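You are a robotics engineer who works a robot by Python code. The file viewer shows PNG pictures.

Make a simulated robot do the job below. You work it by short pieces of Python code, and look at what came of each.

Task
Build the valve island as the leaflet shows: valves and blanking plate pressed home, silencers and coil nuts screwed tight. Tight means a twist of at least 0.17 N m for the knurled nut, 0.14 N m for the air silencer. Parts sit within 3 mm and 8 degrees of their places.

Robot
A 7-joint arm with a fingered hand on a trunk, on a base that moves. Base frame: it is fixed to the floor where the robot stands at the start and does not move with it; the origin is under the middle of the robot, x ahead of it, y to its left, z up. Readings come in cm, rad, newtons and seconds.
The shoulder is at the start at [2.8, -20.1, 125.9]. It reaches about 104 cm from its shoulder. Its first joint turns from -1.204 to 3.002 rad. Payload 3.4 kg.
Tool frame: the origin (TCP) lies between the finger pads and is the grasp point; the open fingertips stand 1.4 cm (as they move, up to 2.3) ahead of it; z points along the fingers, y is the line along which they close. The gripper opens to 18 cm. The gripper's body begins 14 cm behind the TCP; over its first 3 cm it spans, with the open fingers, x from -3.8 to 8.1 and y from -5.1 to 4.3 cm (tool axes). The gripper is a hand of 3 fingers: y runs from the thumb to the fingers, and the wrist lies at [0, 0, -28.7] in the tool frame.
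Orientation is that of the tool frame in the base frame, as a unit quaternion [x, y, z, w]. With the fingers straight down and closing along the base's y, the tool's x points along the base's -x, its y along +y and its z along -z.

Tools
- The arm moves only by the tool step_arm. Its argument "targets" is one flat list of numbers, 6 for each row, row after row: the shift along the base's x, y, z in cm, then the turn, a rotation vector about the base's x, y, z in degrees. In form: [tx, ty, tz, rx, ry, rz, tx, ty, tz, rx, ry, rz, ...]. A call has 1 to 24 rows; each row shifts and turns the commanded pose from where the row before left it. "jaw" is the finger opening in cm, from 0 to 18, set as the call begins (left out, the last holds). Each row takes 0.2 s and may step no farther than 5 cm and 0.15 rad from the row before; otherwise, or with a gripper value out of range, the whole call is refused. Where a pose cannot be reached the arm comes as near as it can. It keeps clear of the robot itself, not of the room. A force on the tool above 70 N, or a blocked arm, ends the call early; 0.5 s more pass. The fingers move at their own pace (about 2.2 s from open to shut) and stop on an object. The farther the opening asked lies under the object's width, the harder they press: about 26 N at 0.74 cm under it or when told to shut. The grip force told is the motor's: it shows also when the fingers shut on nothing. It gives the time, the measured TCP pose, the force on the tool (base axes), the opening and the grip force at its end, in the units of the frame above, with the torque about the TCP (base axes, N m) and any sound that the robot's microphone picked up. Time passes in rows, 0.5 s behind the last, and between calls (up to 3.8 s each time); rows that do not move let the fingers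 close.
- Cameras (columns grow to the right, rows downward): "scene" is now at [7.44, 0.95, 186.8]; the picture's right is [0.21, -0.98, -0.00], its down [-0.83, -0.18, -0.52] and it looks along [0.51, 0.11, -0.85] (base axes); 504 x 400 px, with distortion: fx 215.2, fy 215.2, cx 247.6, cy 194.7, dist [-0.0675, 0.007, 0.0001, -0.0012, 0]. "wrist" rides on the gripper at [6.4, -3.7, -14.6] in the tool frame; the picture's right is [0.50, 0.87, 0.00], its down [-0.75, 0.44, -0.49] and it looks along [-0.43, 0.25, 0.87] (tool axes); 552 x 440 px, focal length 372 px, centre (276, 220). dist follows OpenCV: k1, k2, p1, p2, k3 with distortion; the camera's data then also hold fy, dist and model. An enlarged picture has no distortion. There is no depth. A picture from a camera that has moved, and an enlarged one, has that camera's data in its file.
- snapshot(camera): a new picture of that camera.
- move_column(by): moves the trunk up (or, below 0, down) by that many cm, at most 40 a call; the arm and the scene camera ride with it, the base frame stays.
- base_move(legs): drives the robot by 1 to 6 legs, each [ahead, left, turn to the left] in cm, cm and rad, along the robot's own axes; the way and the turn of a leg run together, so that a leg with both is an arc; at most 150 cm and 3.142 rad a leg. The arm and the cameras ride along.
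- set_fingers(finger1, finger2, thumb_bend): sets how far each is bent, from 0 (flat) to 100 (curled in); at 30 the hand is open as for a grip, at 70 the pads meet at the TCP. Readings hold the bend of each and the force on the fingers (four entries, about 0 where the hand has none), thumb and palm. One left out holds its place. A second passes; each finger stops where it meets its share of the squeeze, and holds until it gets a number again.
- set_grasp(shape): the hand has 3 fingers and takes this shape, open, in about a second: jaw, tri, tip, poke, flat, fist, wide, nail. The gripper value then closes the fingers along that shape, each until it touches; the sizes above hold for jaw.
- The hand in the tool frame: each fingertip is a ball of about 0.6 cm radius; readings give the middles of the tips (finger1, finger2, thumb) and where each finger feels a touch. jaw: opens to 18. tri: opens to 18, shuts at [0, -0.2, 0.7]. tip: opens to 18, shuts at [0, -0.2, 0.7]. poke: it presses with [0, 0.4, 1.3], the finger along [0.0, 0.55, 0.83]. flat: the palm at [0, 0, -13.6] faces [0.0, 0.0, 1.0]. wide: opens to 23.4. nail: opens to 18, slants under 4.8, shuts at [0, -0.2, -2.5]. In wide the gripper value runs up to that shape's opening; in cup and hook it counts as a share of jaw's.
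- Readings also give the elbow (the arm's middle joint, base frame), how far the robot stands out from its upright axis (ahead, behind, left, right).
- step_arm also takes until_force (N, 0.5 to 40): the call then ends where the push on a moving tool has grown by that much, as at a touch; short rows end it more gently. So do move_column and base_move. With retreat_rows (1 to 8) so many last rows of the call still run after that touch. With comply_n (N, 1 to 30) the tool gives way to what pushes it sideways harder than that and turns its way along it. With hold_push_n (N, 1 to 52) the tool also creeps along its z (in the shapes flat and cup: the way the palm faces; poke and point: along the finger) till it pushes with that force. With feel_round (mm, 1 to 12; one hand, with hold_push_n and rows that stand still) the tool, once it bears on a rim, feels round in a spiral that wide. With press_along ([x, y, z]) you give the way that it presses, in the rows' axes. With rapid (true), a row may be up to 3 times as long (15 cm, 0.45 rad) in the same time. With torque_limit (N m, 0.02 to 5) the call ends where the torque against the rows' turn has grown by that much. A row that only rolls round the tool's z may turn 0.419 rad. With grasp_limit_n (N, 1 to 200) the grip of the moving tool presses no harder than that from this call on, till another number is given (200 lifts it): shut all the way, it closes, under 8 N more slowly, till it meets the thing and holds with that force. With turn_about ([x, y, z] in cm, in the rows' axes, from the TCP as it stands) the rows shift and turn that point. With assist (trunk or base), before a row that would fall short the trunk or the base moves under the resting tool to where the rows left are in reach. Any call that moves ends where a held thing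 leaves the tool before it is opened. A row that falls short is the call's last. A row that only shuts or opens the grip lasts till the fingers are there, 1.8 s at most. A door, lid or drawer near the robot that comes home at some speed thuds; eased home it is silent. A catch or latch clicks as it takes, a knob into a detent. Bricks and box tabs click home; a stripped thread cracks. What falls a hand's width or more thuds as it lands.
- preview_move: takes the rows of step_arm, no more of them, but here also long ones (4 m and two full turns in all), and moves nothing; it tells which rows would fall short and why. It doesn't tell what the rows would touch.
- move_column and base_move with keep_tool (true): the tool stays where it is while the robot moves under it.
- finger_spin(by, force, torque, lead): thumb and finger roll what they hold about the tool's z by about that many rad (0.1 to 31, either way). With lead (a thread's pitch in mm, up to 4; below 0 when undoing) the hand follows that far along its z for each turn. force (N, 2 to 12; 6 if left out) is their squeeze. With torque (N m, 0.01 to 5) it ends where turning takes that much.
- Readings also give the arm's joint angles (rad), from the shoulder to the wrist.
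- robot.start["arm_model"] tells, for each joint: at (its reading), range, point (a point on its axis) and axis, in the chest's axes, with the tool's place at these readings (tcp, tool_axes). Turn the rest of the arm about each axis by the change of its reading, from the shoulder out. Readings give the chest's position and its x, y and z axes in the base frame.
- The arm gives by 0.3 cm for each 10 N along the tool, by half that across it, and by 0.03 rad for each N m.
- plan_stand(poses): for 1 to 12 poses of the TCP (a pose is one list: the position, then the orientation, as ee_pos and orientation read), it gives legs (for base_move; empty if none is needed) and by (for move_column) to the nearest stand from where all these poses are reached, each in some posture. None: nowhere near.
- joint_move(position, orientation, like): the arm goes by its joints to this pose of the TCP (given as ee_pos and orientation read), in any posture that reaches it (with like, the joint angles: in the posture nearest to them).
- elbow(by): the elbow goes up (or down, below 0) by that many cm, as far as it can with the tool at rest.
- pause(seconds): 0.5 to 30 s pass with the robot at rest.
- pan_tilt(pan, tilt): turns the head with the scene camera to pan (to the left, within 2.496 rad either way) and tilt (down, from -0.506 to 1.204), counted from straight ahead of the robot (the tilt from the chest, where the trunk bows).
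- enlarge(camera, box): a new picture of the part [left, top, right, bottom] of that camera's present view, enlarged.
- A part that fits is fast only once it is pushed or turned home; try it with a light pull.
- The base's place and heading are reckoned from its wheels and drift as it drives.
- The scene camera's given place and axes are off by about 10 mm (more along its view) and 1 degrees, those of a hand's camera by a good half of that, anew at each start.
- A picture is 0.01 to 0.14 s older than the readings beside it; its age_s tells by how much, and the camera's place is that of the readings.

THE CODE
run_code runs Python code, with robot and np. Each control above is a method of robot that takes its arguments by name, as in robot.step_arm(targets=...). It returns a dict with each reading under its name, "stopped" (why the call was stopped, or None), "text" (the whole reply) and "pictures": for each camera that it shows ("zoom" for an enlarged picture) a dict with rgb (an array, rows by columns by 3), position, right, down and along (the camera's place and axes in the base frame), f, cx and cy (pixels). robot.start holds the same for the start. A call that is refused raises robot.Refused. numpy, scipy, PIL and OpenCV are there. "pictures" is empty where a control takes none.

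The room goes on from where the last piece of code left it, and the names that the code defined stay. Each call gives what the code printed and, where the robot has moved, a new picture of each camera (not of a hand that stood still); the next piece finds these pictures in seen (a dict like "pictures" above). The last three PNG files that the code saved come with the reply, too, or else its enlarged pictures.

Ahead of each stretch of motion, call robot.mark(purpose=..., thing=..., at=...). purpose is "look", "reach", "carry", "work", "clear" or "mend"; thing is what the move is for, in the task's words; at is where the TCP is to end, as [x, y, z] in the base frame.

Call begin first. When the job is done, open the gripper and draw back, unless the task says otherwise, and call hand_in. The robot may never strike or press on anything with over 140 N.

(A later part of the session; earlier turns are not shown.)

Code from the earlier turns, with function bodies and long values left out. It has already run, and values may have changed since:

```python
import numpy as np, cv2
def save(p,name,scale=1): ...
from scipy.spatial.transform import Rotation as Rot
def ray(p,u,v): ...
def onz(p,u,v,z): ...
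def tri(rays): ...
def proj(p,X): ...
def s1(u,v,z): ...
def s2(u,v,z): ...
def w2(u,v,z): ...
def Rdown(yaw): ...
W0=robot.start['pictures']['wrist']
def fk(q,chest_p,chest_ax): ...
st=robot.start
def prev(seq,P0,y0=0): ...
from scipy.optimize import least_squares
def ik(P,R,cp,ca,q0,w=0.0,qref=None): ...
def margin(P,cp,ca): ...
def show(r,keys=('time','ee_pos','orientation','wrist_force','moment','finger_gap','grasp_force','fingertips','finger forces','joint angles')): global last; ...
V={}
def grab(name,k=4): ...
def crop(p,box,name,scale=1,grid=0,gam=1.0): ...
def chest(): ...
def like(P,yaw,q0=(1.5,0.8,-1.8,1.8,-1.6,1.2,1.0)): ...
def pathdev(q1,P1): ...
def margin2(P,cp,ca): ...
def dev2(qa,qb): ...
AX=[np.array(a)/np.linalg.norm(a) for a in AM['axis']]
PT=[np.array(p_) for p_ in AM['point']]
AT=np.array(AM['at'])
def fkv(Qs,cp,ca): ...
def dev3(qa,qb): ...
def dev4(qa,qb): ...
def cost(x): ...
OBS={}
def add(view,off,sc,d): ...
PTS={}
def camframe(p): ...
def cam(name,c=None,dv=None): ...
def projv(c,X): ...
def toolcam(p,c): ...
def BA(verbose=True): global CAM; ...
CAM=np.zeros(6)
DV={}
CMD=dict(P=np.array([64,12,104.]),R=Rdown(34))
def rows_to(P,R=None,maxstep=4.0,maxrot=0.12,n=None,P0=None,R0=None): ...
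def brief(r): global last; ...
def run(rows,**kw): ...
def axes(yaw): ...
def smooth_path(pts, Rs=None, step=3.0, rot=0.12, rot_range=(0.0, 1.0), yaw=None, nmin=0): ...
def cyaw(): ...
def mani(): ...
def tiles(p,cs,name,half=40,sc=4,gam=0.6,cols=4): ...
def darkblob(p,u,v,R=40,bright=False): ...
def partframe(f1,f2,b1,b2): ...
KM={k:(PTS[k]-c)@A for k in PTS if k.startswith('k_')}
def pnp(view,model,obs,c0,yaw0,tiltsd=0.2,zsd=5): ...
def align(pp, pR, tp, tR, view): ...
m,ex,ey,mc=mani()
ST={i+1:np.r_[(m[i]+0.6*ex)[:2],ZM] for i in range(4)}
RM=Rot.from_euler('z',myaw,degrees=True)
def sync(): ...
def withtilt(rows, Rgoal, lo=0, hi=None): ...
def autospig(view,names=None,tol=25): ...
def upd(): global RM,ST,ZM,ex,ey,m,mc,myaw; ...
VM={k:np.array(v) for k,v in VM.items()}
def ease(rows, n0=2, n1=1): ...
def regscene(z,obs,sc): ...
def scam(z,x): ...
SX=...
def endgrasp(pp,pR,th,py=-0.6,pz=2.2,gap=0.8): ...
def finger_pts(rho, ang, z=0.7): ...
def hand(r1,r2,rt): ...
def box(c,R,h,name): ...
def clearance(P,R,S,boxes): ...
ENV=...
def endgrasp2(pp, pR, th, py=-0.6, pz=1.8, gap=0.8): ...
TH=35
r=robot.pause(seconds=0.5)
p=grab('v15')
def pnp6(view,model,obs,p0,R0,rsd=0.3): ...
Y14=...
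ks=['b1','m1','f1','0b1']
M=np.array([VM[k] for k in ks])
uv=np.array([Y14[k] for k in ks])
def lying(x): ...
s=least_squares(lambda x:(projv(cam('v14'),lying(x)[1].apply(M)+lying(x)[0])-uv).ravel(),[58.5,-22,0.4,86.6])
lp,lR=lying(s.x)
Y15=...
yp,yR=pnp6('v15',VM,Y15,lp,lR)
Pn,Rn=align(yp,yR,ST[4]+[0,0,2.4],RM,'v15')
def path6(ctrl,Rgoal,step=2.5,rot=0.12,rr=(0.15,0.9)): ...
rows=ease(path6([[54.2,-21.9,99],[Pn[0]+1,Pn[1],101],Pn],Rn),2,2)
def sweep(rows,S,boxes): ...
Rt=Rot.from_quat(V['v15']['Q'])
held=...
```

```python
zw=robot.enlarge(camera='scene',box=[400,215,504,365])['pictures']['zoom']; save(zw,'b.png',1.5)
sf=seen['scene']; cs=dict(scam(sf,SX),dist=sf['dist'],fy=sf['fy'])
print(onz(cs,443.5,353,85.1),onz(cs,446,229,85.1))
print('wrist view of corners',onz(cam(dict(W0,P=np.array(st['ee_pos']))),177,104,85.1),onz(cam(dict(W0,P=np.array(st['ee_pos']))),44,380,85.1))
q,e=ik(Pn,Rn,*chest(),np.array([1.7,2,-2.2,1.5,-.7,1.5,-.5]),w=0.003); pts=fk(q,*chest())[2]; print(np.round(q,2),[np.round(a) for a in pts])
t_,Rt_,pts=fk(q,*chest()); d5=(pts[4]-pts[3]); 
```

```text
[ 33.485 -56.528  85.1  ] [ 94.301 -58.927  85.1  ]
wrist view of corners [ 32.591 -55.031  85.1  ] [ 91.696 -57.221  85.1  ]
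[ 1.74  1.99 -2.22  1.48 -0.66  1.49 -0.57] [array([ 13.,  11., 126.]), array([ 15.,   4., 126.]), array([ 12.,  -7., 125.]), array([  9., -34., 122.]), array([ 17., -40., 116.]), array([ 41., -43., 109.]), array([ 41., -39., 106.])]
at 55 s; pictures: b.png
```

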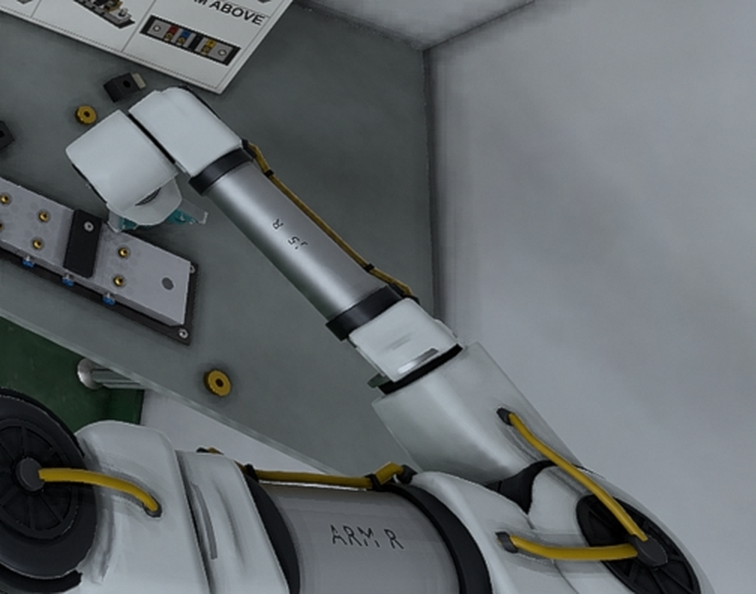

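```python
def wristpts(q):
    Rm=np.eye(3); t=np.zeros(3); ax=[];pt=[]
    for i in range(7):
        pt.append(Rm@PT[i]+t); ax.append(Rm@AX[i])
        Ri=Rot.from_rotvec(AX[i]*(q[i]-AT[i])).as_matrix(); t=Rm@(PT[i]-Ri@PT[i])+t; Rm=Rm@Ri
    cp,ca=chest(); C=np.array(ca).T; pt=[C@a+cp for a in pt]; ax=[C@a for a in ax]
    X,_=tri([(pt[4],ax[4]),(pt[5],ax[5])]); Wp,_=tri([(pt[5],ax[5]),(pt[6],ax[6])])
    return X,Wp,ax[5],ax[4],pt[3]
print('now',wristpts(np.array(last['joint angles'])),last['stands out'])
for q0 in ([1.7,2,-2.2,1.5,-.7,1.5,-.5],[1.2,1.9,-1.6,1.5,-.9,1.5,-.5],[2.3,2,-2.5,1.5,-.5,1.5,-.5],[0.6,1.8,-1.2,1.5,-.9,1.5,-.5]):
    q,e=ik(Pn,Rn,*chest(),np.array(q0),w=0.003); print(np.round(q,2),round(e,3),wristpts(q))
```

```text
now (array([ 51.666,  -9.72 , 114.99 ]), array([ 46.923,  -6.556, 111.592]), array([-0.714,  0.476, -0.512]), array([ 0.654,  0.715, -0.247]), array([ 26.204, -32.886, 124.332])) [44.8, 27.2, 26.7, 66.3]
[ 1.74  1.99 -2.22  1.48 -0.66  1.49 -0.57] 0.0 (array([ 37.126, -46.175, 104.276]), array([ 40.803, -43.161, 108.907]), array([0.554, 0.455, 0.697]), array([ 0.831, -0.255, -0.494]), array([  8.563, -34.069, 121.877]))
[ 1.29  1.92 -2.    1.52 -0.44  1.38 -0.73] 0.0 (array([ 36.262, -45.783, 104.838]), array([ 40.803, -43.161, 108.907]), array([0.684, 0.396, 0.613]), array([ 0.72 , -0.228, -0.656]), array([ 11.282, -34.551, 127.688]))
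[ 2.03  2.07 -2.3   1.46 -0.83  1.61 -0.45] 0.0 (array([ 37.784, -46.397, 103.961]), array([ 40.803, -43.161, 108.907]), array([0.455, 0.488, 0.745]), array([ 0.889, -0.294, -0.35 ]), array([  7.37 , -33.014, 116.926]))
[ 0.76  1.9  -1.7   1.56 -0.22  1.31 -0.91] 0.0 (array([ 35.465, -45.274, 105.577]), array([ 40.803, -43.161, 108.907]), array([0.804, 0.319, 0.502]), array([ 0.579, -0.226, -0.784]), array([ 15.036, -34.124, 132.606]))
at 55 s; pictures: none, as the robot has not moved
```

```python
robot.mark(purpose='carry',thing='yellow valve',at=list(Pn))
r=run(rows); print(r['stands out'])
p=grab('v16'); crop(p,[0,0,2208,1500],'a.png',0.7,gam=0.7)
```

```text
t 59.5 pos [41.28, -19.18, 93.04] yaw 87.4 tilt [ 0.94 47.61] F [-0.4, 0.1, -0.8] M [0.02, 0.06, 0.03] gap 6.62 grip 11.6
   tips [[0.82, 0.55, 0.71], [-0.75, 0.6, 0.74], [0.02, -7.46, 1.03]] ff [5.8, 5.9, 0.1, 0.1, 11.7, 0.0] q [1.599, 1.981, -2.143, 1.518, -0.602, 1.449, -0.6]
   >> touch: [[0.83, 0.18, 0.7], [-0.83, 0.21, 0.83], [0.01, -7.16, 0.52]]
   >> joints allow a turn about the tool's z of: [4.014, -2.618]
[32.8, 27.4, 26.7, 79.4]
at 60 s; pictures: scene, wrist, a.png
```

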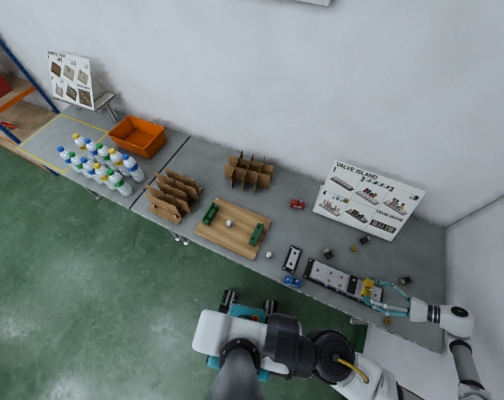

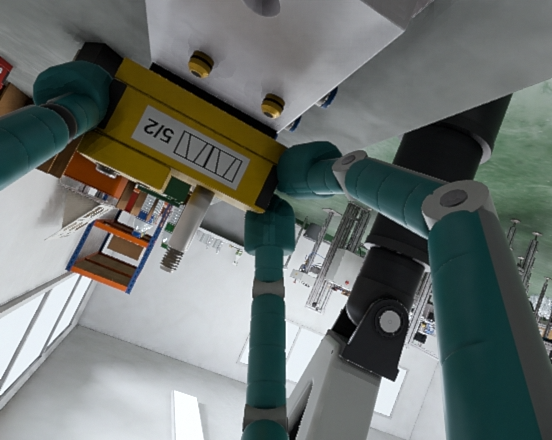

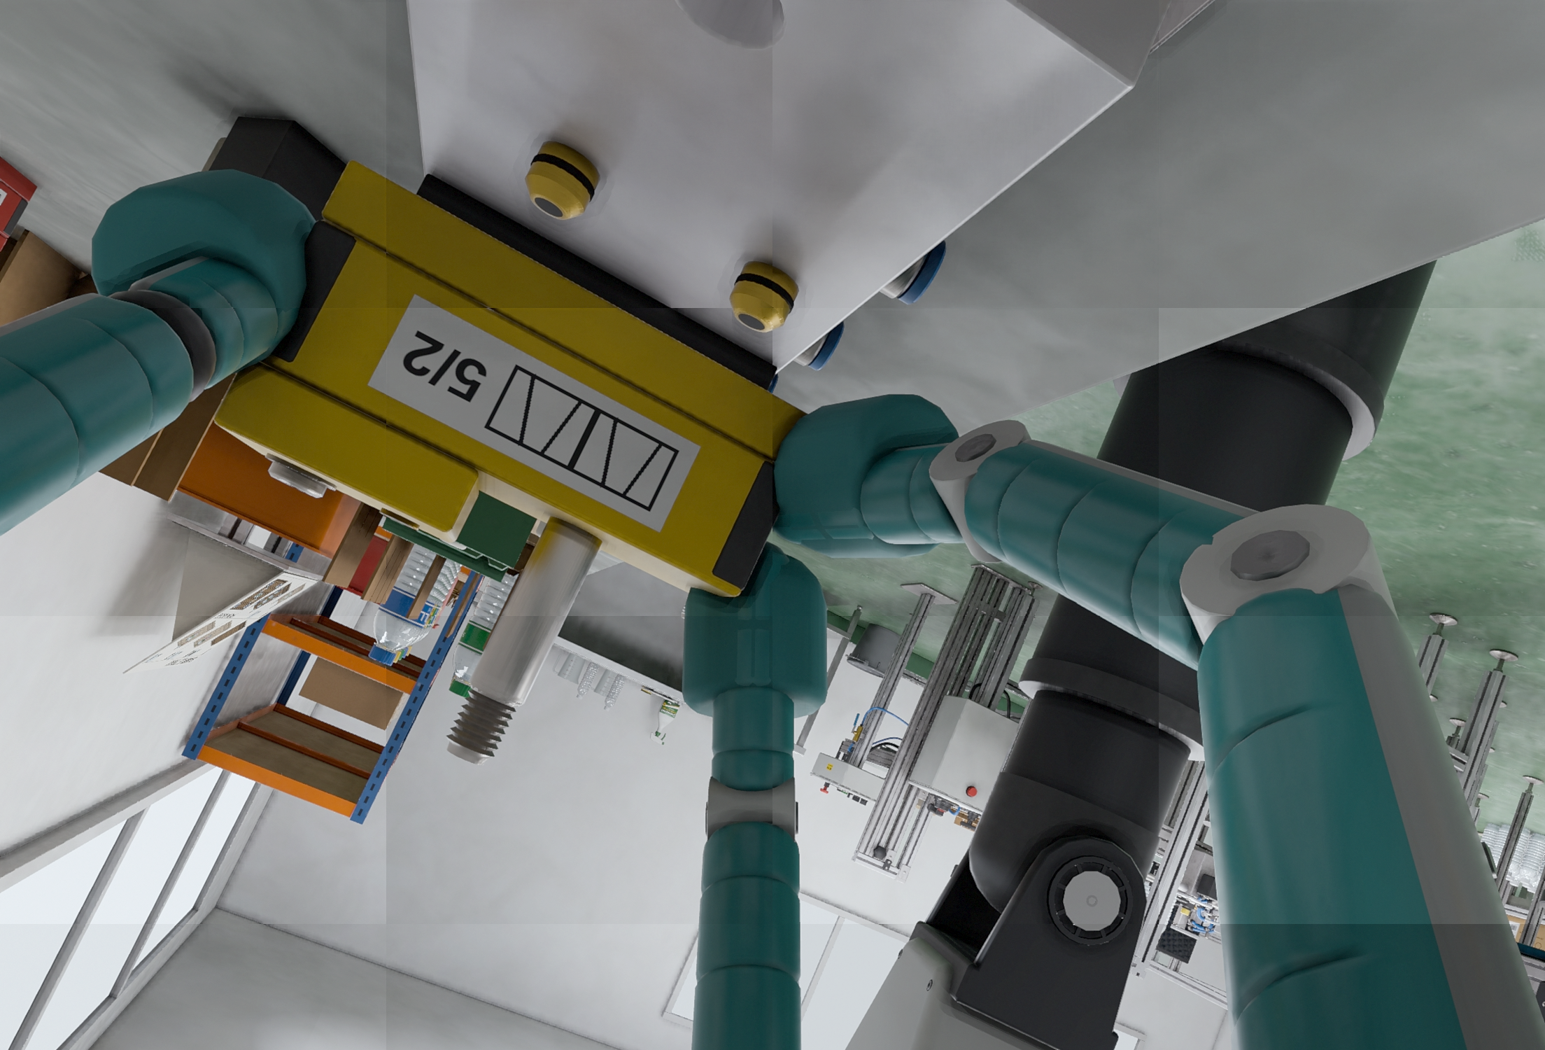

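```python
OBS['v16']={}; add('v16',(0,0),0.7,dict(s4b=(548,207),s4f=(751,323),cRF=(1133,87)))
print({k:np.array(v)-projv(cam('v16'),PTS[k])[0] for k,v in OBS['v16'].items()})
BA(False); upd(); print(DV['v16'],np.degrees(CAM[:3]),CAM[3:])
Y16={k:(u/0.7,v/0.7) for k,(u,v) in {'b1':(214,421),'m1':(450,533),'f1':(744,592),'0b1':(350,160),'l1':(414,294),'l2':(368,385),'l3':(660,531),'l4':(701,446),'stem':(466,754)}.items()}
yp,yR=pnp6('v16',VM,Y16,ST[4]+[0,0,2.4],RM); print(ST[4])
tiles(V['v16'],{**Y16,**OBS['v16']},'a.png',cols=6,half=30)
z=robot.enlarge(camera='scene',box=[345,265,395,305])['pictures']['zoom']; save(z,'b.png',2)
```

```text
{'s4b': array([  0.357, -21.424]), 's4f': array([  4.249, -17.352]), 'cRF': array([ 14.015, -36.204])}
[ 0.     0.     0.    -0.062  0.041  0.062] [-0.244 -0.111  0.065] [0.365 0.265 0.56 ]
pose [ 44.781 -18.158  90.738] rot from guess [-2.563  0.203 -0.204] res [ 0.  -2.   1.8 -2.4 -3.5  2.7 -1.  -1.1 -0.4 -0.1  0.3  1.8  0.7 -0.1 -1.2 -0.1  3.3  1.8] sd [0.017 0.038 0.01 ] [0.475 0.143 0.671]
[ 44.912 -18.056  88.469]
at 60 s; pictures: a.png, b.png
```

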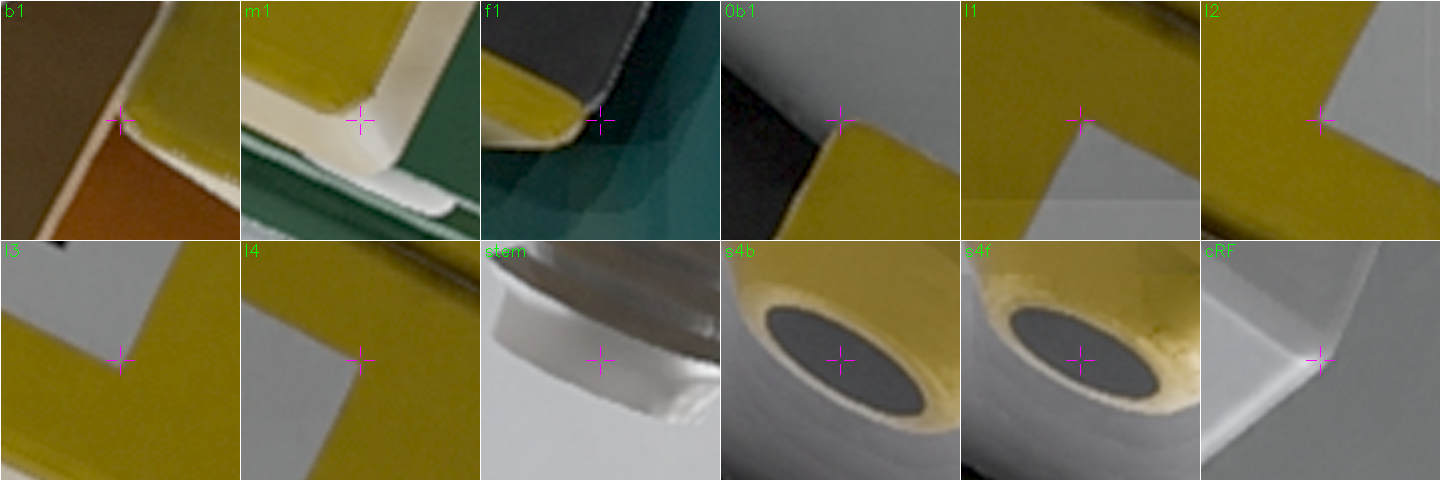

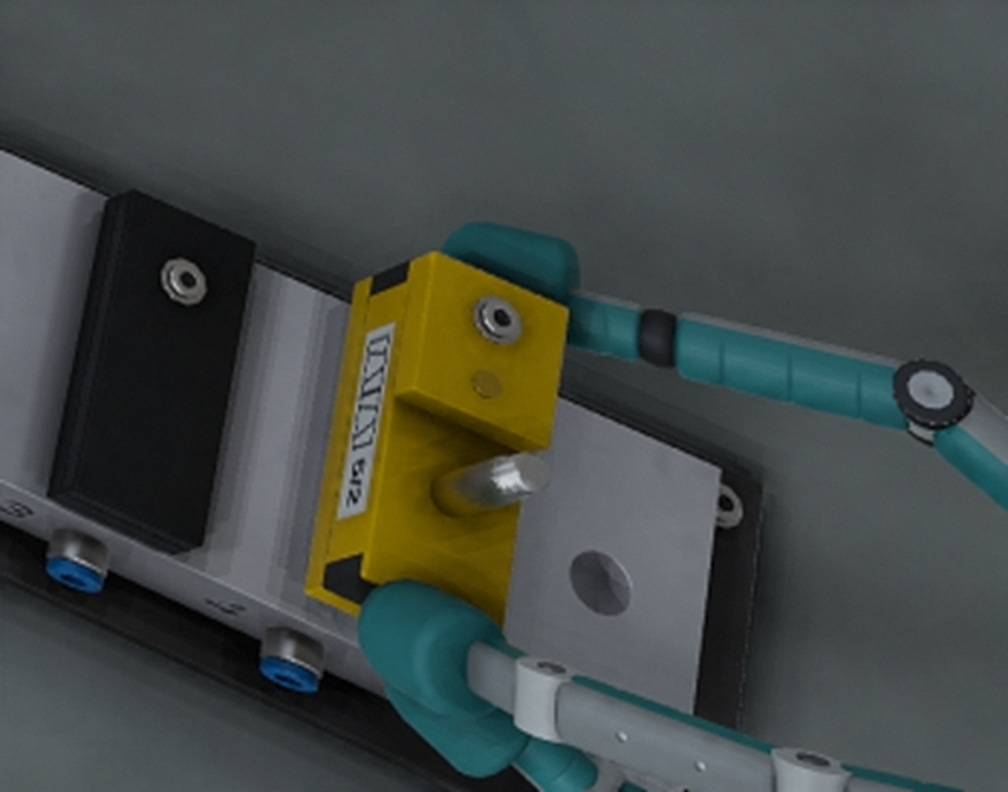

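```python
for k in KM: PTS['K'+k]=ST[3]+[0,0,0.1]+RM.apply(KM[k])
sx=regscene(z,{'cRB':(722,468),'holeR':(600,583),'Kk_screw':(186,282),'Kk_b1':(131,191),'Kk_b2':(255,244),'Kk_f2':(202,545)},2)
cz=scam(z,sx)
for k in ('cRB','holeR','Kk_screw','Kk_b1','Kk_b2','Kk_f2','Kk_f1'): print(k,projv(cz,PTS[k])*2)
YS={'b2':(432,251),'b1':(568,306),'m1':(551,445),'0b2':(355,281),'0f2':(305,596),'stem':(531,472),'screw':(501,319),'btn':(487,384)}
def pnpm(views,model,p0,R0,rsd=0.3):
    def f(x):
        R=Rot.from_rotvec(x[3:])*R0
        return np.concatenate([(projv(cc,R.apply(np.array([model[k] for k in ob]))+x[:3])-np.array(list(ob.values()))/sc).ravel()/sg for cc,ob,sc,sg in views]+[x[3:]/rsd])
    s=least_squares(f,np.r_[p0,0,0,0]); x=s.x; sd=np.sqrt(np.diag(np.linalg.inv(s.jac.T@s.jac)))
    print('pose',x[:3],'rot from guess',np.degrees(x[3:]),'res',np.round(s.fun[:-3],1),'sd',sd[:3],np.degrees(sd[3:]))
    return x[:3],Rot.from_rotvec(x[3:])*R0
yp,yR=pnpm([(cam('v16'),Y16,1,2),(cz,YS,2,1)],VM,ST[4]+[0,0,2.4],RM); print(ST[4])
```

```text
scene corr [ 0.021  0.126 -0.432] [-1.371 -1.635  1.327] rms 0.40126472399400337
cRB [[720.783 467.784]]
holeR [[601.367 582.981]]
Kk_screw [[185.277 282.09 ]]
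Kk_b1 [[132.324 190.01 ]]
Kk_b2 [[254.917 244.434]]
Kk_f2 [[201.359 545.68 ]]
Kk_f1 [[ 73.295 485.913]]
pose [ 44.783 -18.141  90.755] rot from guess [-1.84   0.176 -0.012] res [-0.6 -1.3  0.6 -1.5 -1.6  1.2 -0.6 -0.1 -0.5 -0.1 -0.2  0.6  0.3 -0.3 -0.8 -0.3  1.2  2.2 -0.5  0.2 -0.5  1.4 -1.5  2.6  0.7  1.6  0.1 -0.9  0.  -0.5 -0.8
 -0.  -0.5  0.7] sd [0.009 0.023 0.008] [0.311 0.113 0.256]
[ 44.912 -18.056  88.469]
at 60 s; pictures: none, as the robot has not moved
```

```python
Pn,Rn=align(yp,yR,ST[4]+[0,0,1.3],RM,'v16'); zhome=last['ee_pos'][2]+(Pn[2]-CMD['P'][2])-1.2; print(Pn,zhome)
robot.mark(purpose='carry',thing='yellow valve',at=[Pn[0],Pn[1],zhome])
rows=np.vstack([rows_to(Pn,Rn,n=3),np.tile([0,0,-0.15,0,0,0],(9,1))])
r=run(rows,until_force=5)
p=grab('v17'); crop(p,[0,0,1600,1200],'a.png',0.8,gam=0.7)
```

```text
[ 41.386 -19.266  91.927] 90.80976528478367
t 61.8 pos [41.55, -19.43, 91.55] yaw 88.0 tilt [ 0.95 48.59] F [3.1, -0.6, 0.5] M [-0.04, 0.01, -0.08] gap 6.69 grip 8.6
   tips [[0.79, 0.79, 0.85], [-0.76, 0.81, 0.68], [0.01, -7.48, 1.06]] ff [3.9, 3.6, 0.0, 0.0, 9.2, 0.0] q [1.607, 1.946, -2.22, 1.475, -0.545, 1.438, -0.672]
   >> touch: [[0.79, 0.27, 0.8], [-0.76, 0.25, 0.71], [-0.02, -7.12, 0.51]]
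   >> joints allow a turn about the tool's z of: [4.014, -2.618]
   >> stopped in row 9: the force on the tool changed by as much as was asked; the commanded pose now lies on the row's line, as far along as the tool got
   stopped: stopped in row 9: the force on the tool changed by as much as was asked; the commanded pose now lies on the row's line, as far along as the tool got
at 62 s; pictures: scene, wrist, a.png
```

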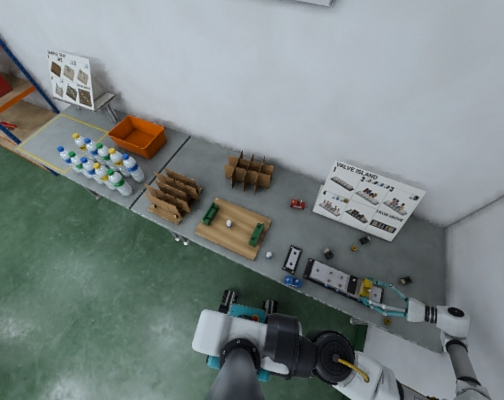

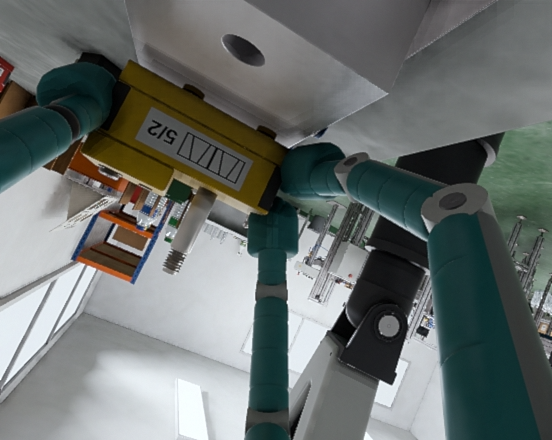

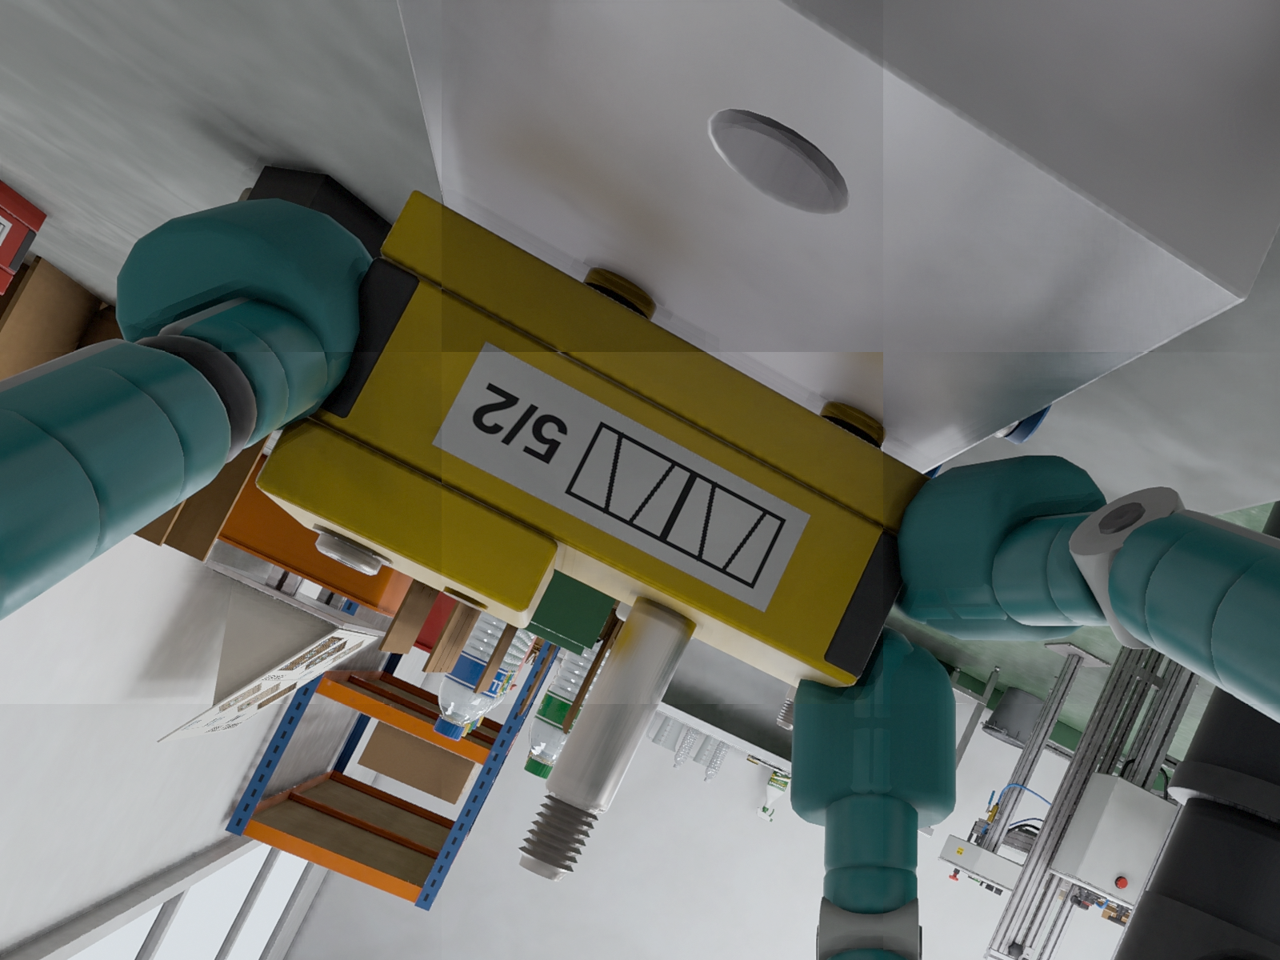

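```python
OBS['v17']={}; add('v17',(0,0),0.8,dict(holeR=(778,161),cRF=(1244,300)))
print({k:np.array(v)-projv(cam('v17'),PTS[k])[0] for k,v in OBS['v17'].items()})
BA(False); upd(); print(DV['v17'])
Y17={k:(u/0.8,v/0.8) for k,(u,v) in {'b1':(256,487),'m1':(526,615),'0b1':(414,190),'l1':(486,342),'l2':(433,445),'l3':(765,611),'l4':(810,515),'stem':(542,871)}.items()}
yp,yR=pnp6('v17',VM,Y17,ST[4]+[0,0,0.8],RM); print(ST[4])
z=robot.enlarge(camera='scene',box=[345,265,395,305])['pictures']['zoom']; save(z,'b.png',2)
```

```text
{'holeR': array([-19.188,  -4.411]), 'cRF': array([-20.084,  -3.927])}
[ 0.     0.    -0.001 -0.096 -0.009 -0.019]
pose [ 44.92  -18.051  89.247] rot from guess [ 0.645  0.068 -0.619] res [ 0.4 -3.2  1.3 -3.  -1.8 -0.2 -1.   0.6 -0.1  2.6  0.2  1.9 -0.1  1.3  1.3  0.2] sd [0.022 0.045 0.011] [0.539 0.164 0.759]
[ 44.928 -18.061  88.487]
at 62 s; pictures: b.png
```

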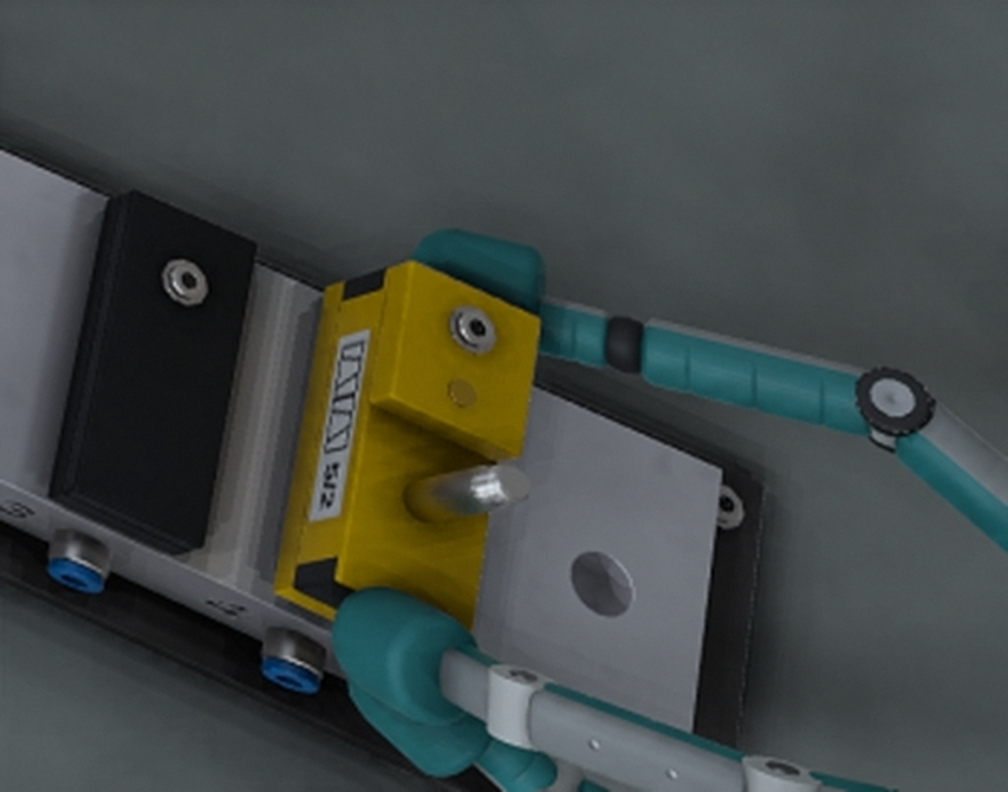

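```python
robot.mark(purpose='work',thing='yellow valve',at=[41.5,-19.4,90.7])
r=run(np.zeros((8,6)),hold_push_n=18,press_along=[0,0,-1])
p=grab('v18'); crop(p,[0,0,1600,1200],'a.png',0.8,gam=0.7)
z=robot.enlarge(camera='scene',box=[345,265,395,305])['pictures']['zoom']; save(z,'b.png',2)
```

```text
t 63.9 pos [41.42, -19.48, 90.58] yaw 88.7 tilt [ 1.23 48.74] F [-0.5, -5.0, 10.6] M [0.03, -0.22, -0.11] gap 6.62 grip 14.1
   tips [[0.65, 0.53, 0.67], [-0.72, 0.7, 0.63], [0.03, -7.48, 1.0]] ff [8.8, 7.0, 0.1, 0.1, 11.6, 0.0] q [1.609, 1.936, -2.253, 1.463, -0.524, 1.424, -0.707]
   >> mean force: [-0.06, -3.44, 7.89]
   >> touch: [[0.71, 0.27, 0.72], [-0.84, 0.23, 0.67], [-0.01, -7.16, 0.32]]
   >> joints allow a turn about the tool's z of: [4.014, -2.618]
   stopped: None
at 64 s; pictures: scene, wrist, a.png, b.png
```

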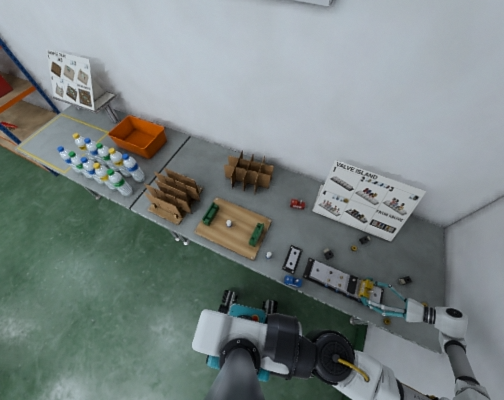

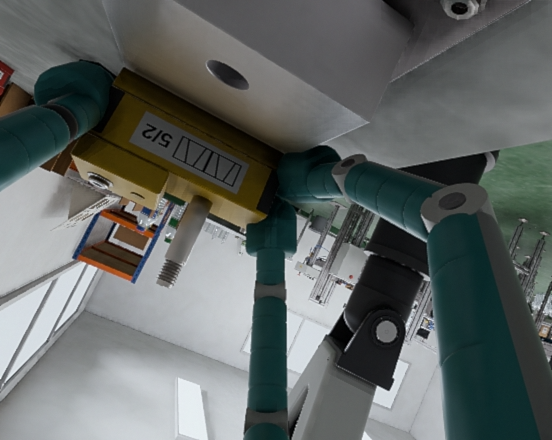

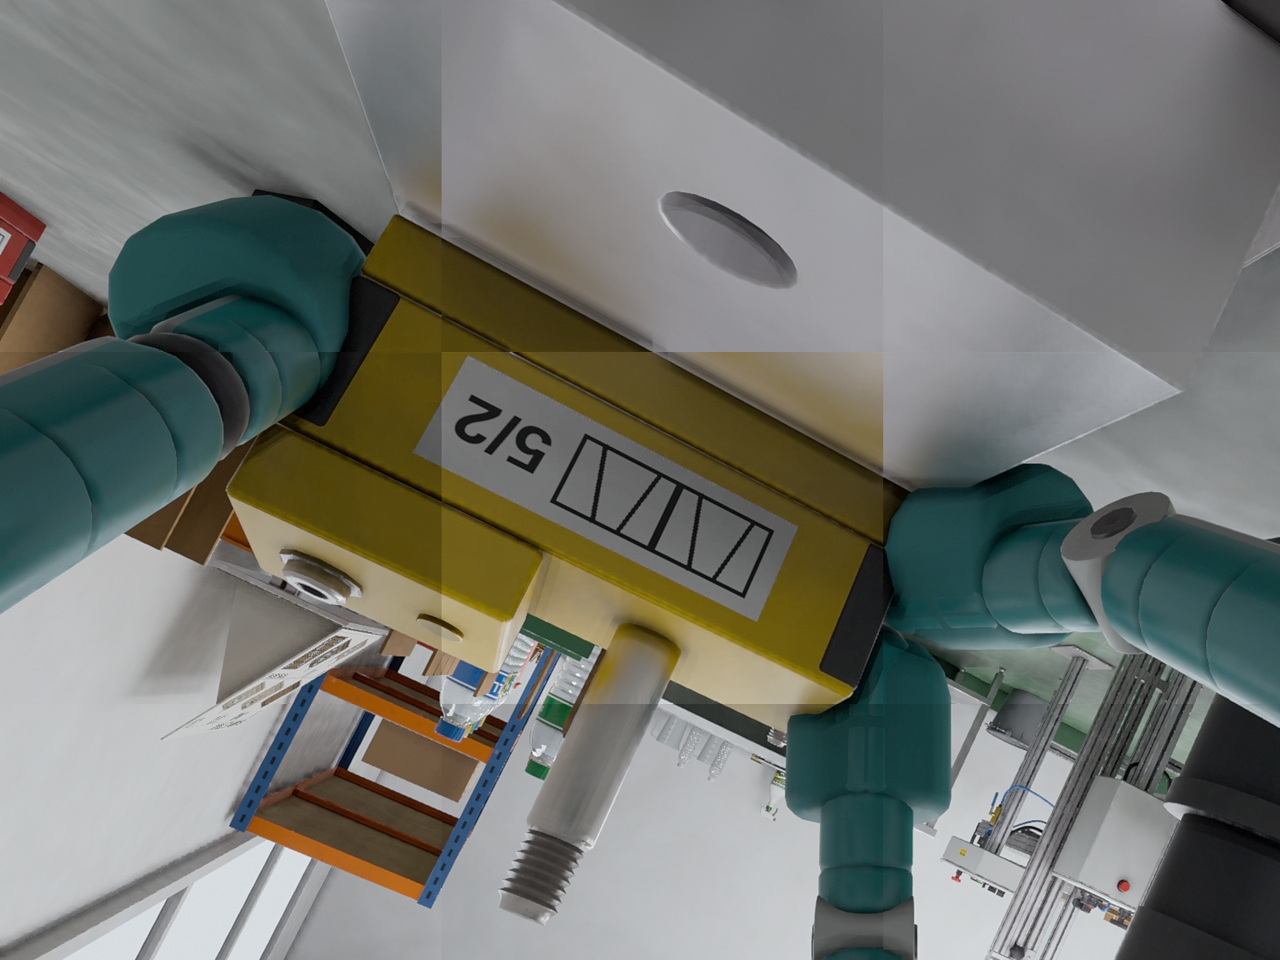

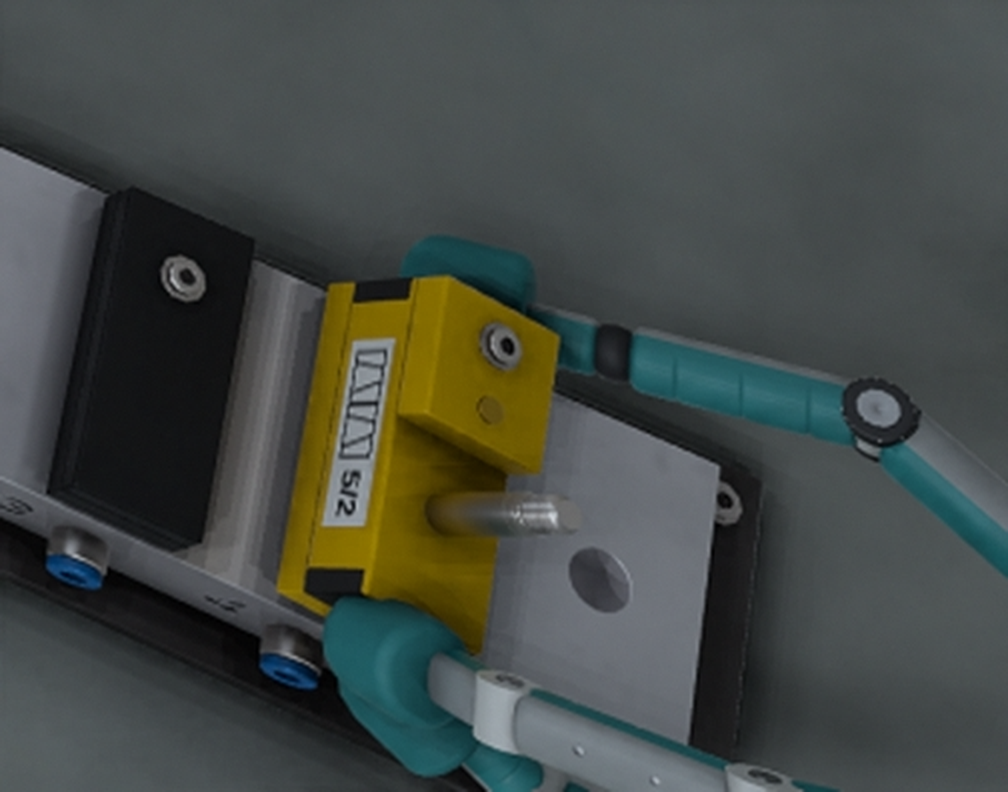

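```python
OBS['v18']={}; add('v18',(0,0),0.8,dict(holeR=(728,240),cRF=(1180,392)))
BA(False); upd(); print(DV['v18'])
Y18={k:(u/0.8,v/0.8) for k,(u,v) in {'b1':(226,493),'m1':(506,621),'0b1':(398,214),'l1':(469,356),'l2':(414,454),'l3':(756,621),'l4':(798,526),'stem':(527,909),'screw':(313,586)}.items()}
for k in KM: PTS['K'+k]=ST[3]+[0,0,0.1]+RM.apply(KM[k])
sx=regscene(z,{'cRB':(720,464),'holeR':(600,580),'Kk_screw':(185,278),'Kk_b1':(130,187),'Kk_b2':(254,240),'Kk_f2':(201,541)},2); cz=scam(z,sx)
YS={'b2':(448,276),'b1':(559,336),'m1':(541,473),'0b2':(328,283),'0f2':(278,594),'stem':(570,516),'screw':(506,346),'btn':(490,410)}
yp,yR=pnpm([(cam('v18'),Y18,1,2),(cz,YS,2,1)],VM,ST[4]+[0,0,0.5],RM); print(ST[4])
Rt=Rot.from_quat(last['orientation'])
for t_ in last['touch']: print(yR.inv().apply(Rt.apply(t_)+V['v18']['P']+DV['v18'][3:]-yp))
```

```text
[ 0.    -0.    -0.001 -0.067 -0.097 -0.059]
scene corr [ 0.189  0.159 -0.519] [-1.633 -1.783  1.002] rms 0.31965701926820733
pose [ 44.917 -18.121  89.059] rot from guess [12.877 -1.063  0.357] res [-0.  -3.1  3.5 -0.7 -2.2 -0.9 -1.1 -1.  -0.5 -0.3  1.3 -0.2  0.2 -0.1 -1.8  5.1  0.8  2.8 -2.2 -0.6 -0.4 -0.5 -0.8  0.9  0.4  1.3 -0.3 -0.4 -1.5 -1.4 -0.4
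 -0.2  0.1  0.3] sd [0.01  0.023 0.011] [0.33  0.116 0.253]
[ 44.942 -18.058  88.53 ]
[-3.792 -1.149  0.805]
[-3.735 -0.097  1.943]
[ 3.647 -0.956  1.513]
at 64 s; pictures: none, as the robot has not moved
```

```python
piv=ST[4]+[0,0,0.55]; ta=piv-(V['v18']['P']+DV['v18'][3:]); print(ta)
rows=np.zeros((6,6)); rows[:4,3:]=-13.5/4*ex
robot.mark(purpose='mend',thing='yellow valve',at=[41.4,-19.0,90.7])
r=run(rows,turn_about=[float(x) for x in ta],hold_push_n=10,press_along=[0,0.45,-0.89])
p=grab('v19'); crop(p,[0,0,1600,1200],'a.png',0.8,gam=0.7)
z=robot.enlarge(camera='scene',box=[345,265,395,305])['pictures']['zoom']; save(z,'b.png',2)
```

```text
[ 3.59   1.519 -1.441]
t 65.3 pos [41.38, -18.9, 90.61] yaw 88.5 tilt [ 1.23 40.24] F [-2.8, -3.7, 6.8] M [0.0, -0.33, -0.02] gap 6.62 grip 13.6
   tips [[0.66, 0.48, 0.75], [-0.8, 0.49, 0.77], [0.03, -7.61, 1.12]] ff [7.4, 7.0, 0.0, 0.1, 12.6, 0.0] q [1.518, 2.011, -2.032, 1.648, -0.775, 1.292, -0.487]
   >> mean force: [-0.74, -3.39, 5.99]
   >> touch: [[0.68, 0.13, 0.71], [-0.81, 0.15, 0.84], [-0.01, -7.27, 0.13]]
   >> joints allow a turn about the tool's z of: [4.887, -2.793]
   stopped: None
at 65 s; pictures: scene, wrist, a.png, b.png
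```

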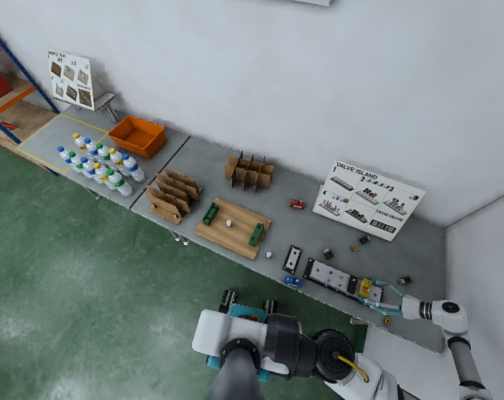

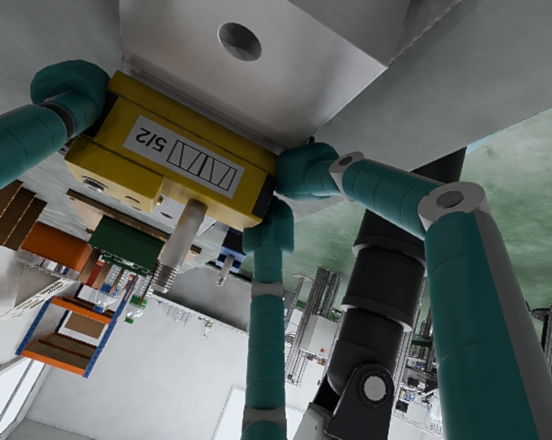

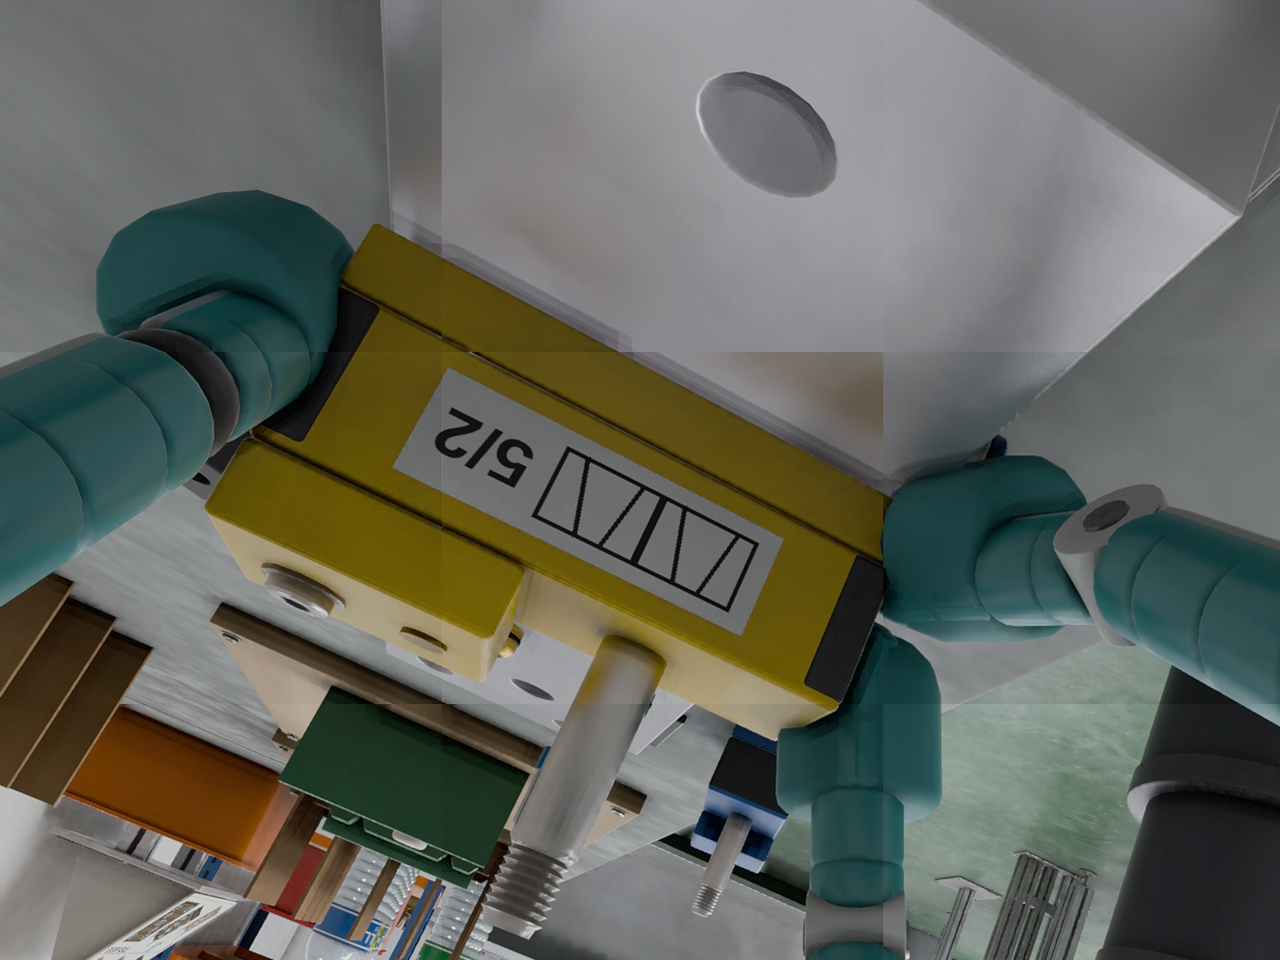

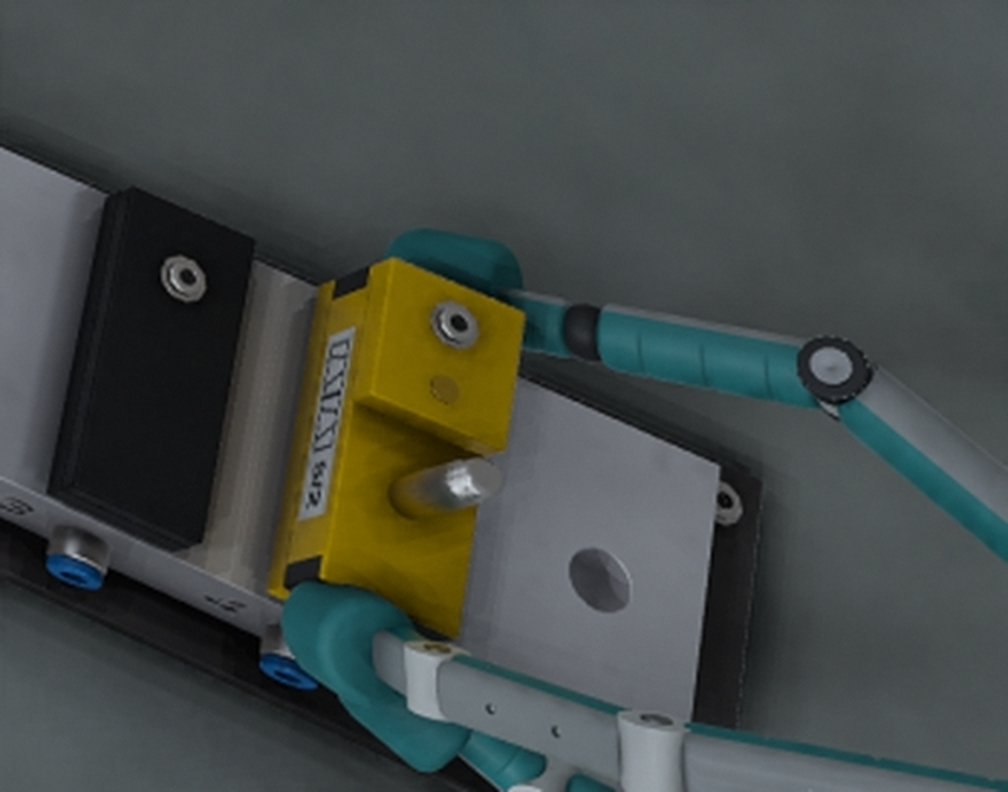

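```python
OBS['v19']={}; add('v19',(0,0),0.8,dict(holeR=(767,134),cRF=(1240,215)))
BA(False); upd(); print(DV['v19'])
Y19={k:(u/0.8,v/0.8) for k,(u,v) in {'b1':(204,508),'m1':(487,638),'0b1':(376,223),'l1':(448,368),'l2':(393,467),'l3':(742,635),'l4':(785,541),'stem':(508,923),'screw':(294,602)}.items()}
YS={'b2':(390,257),'b1':(526,312),'m1':(506,453),'0b2':(320,284),'0f2':(268,594),'stem':(483,476),'screw':(458,324),'btn':(444,389)}
yp,yR=pnpm([(cam('v19'),Y19,1,2),(cz,YS,2,1)],VM,ST[4]+[0,0,0.5],RM); print(ST[4])
roll=np.degrees((yR*RM.inv()).as_rotvec()[0])
if abs(roll)<6:
    robot.mark(purpose='work',thing='yellow valve',at=[41.4,-18.8,90.1])
    r=run(np.zeros((9,6)),hold_push_n=20,press_along=[0,0.25,-0.97])
    p=grab('v20'); crop(p,[0,0,1600,1200],'a.png',0.8,gam=0.7)
    z=robot.enlarge(camera='scene',box=[345,265,395,305])['pictures']['zoom']; save(z,'b.png',2)
```

```text
[ 0.     0.001 -0.     0.004  0.074 -0.038]
pose [ 44.943 -18.112  89.082] rot from guess [-2.851 -0.766  0.097] res [ 0.  -1.5  3.3 -0.7 -1.2 -1.1 -0.1 -0.8  0.   1.  -0.3  0.4 -1.1 -1.4 -0.5  4.3  1.8  0.6  0.1 -0.8 -0.6 -0.3 -0.5 -1.   0.7  1.4  0.4 -0.5  0.1 -1.6 -0.5
 -1.1 -0.2 -0.7] sd [0.01  0.022 0.008] [0.305 0.124 0.242]
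[ 44.941 -18.062  88.531]
t 67.3 pos [41.61, -18.82, 89.8] yaw 88.5 tilt [ 1.23 40.24] F [-2.1, -6.5, 14.0] M [0.0, -0.24, -0.01] gap 6.74 grip 15.3
   tips [[0.35, 0.59, 0.67], [-0.91, 0.61, 0.67], [0.03, -7.61, 1.12]] ff [9.9, 7.9, 0.0, 0.1, 13.2, 0.1] q [1.517, 2.0, -2.053, 1.642, -0.766, 1.272, -0.499]
   >> mean force: [-0.5, -4.75, 10.01]
   >> touch: [[0.77, 0.28, 0.95], [-0.87, 0.18, 0.69], [0.0, -7.22, -0.24]]
   >> joints allow a turn about the tool's z of: [3.84, -2.618]
   stopped: None
at 67 s; pictures: scene, wrist, a.png, b.png
```

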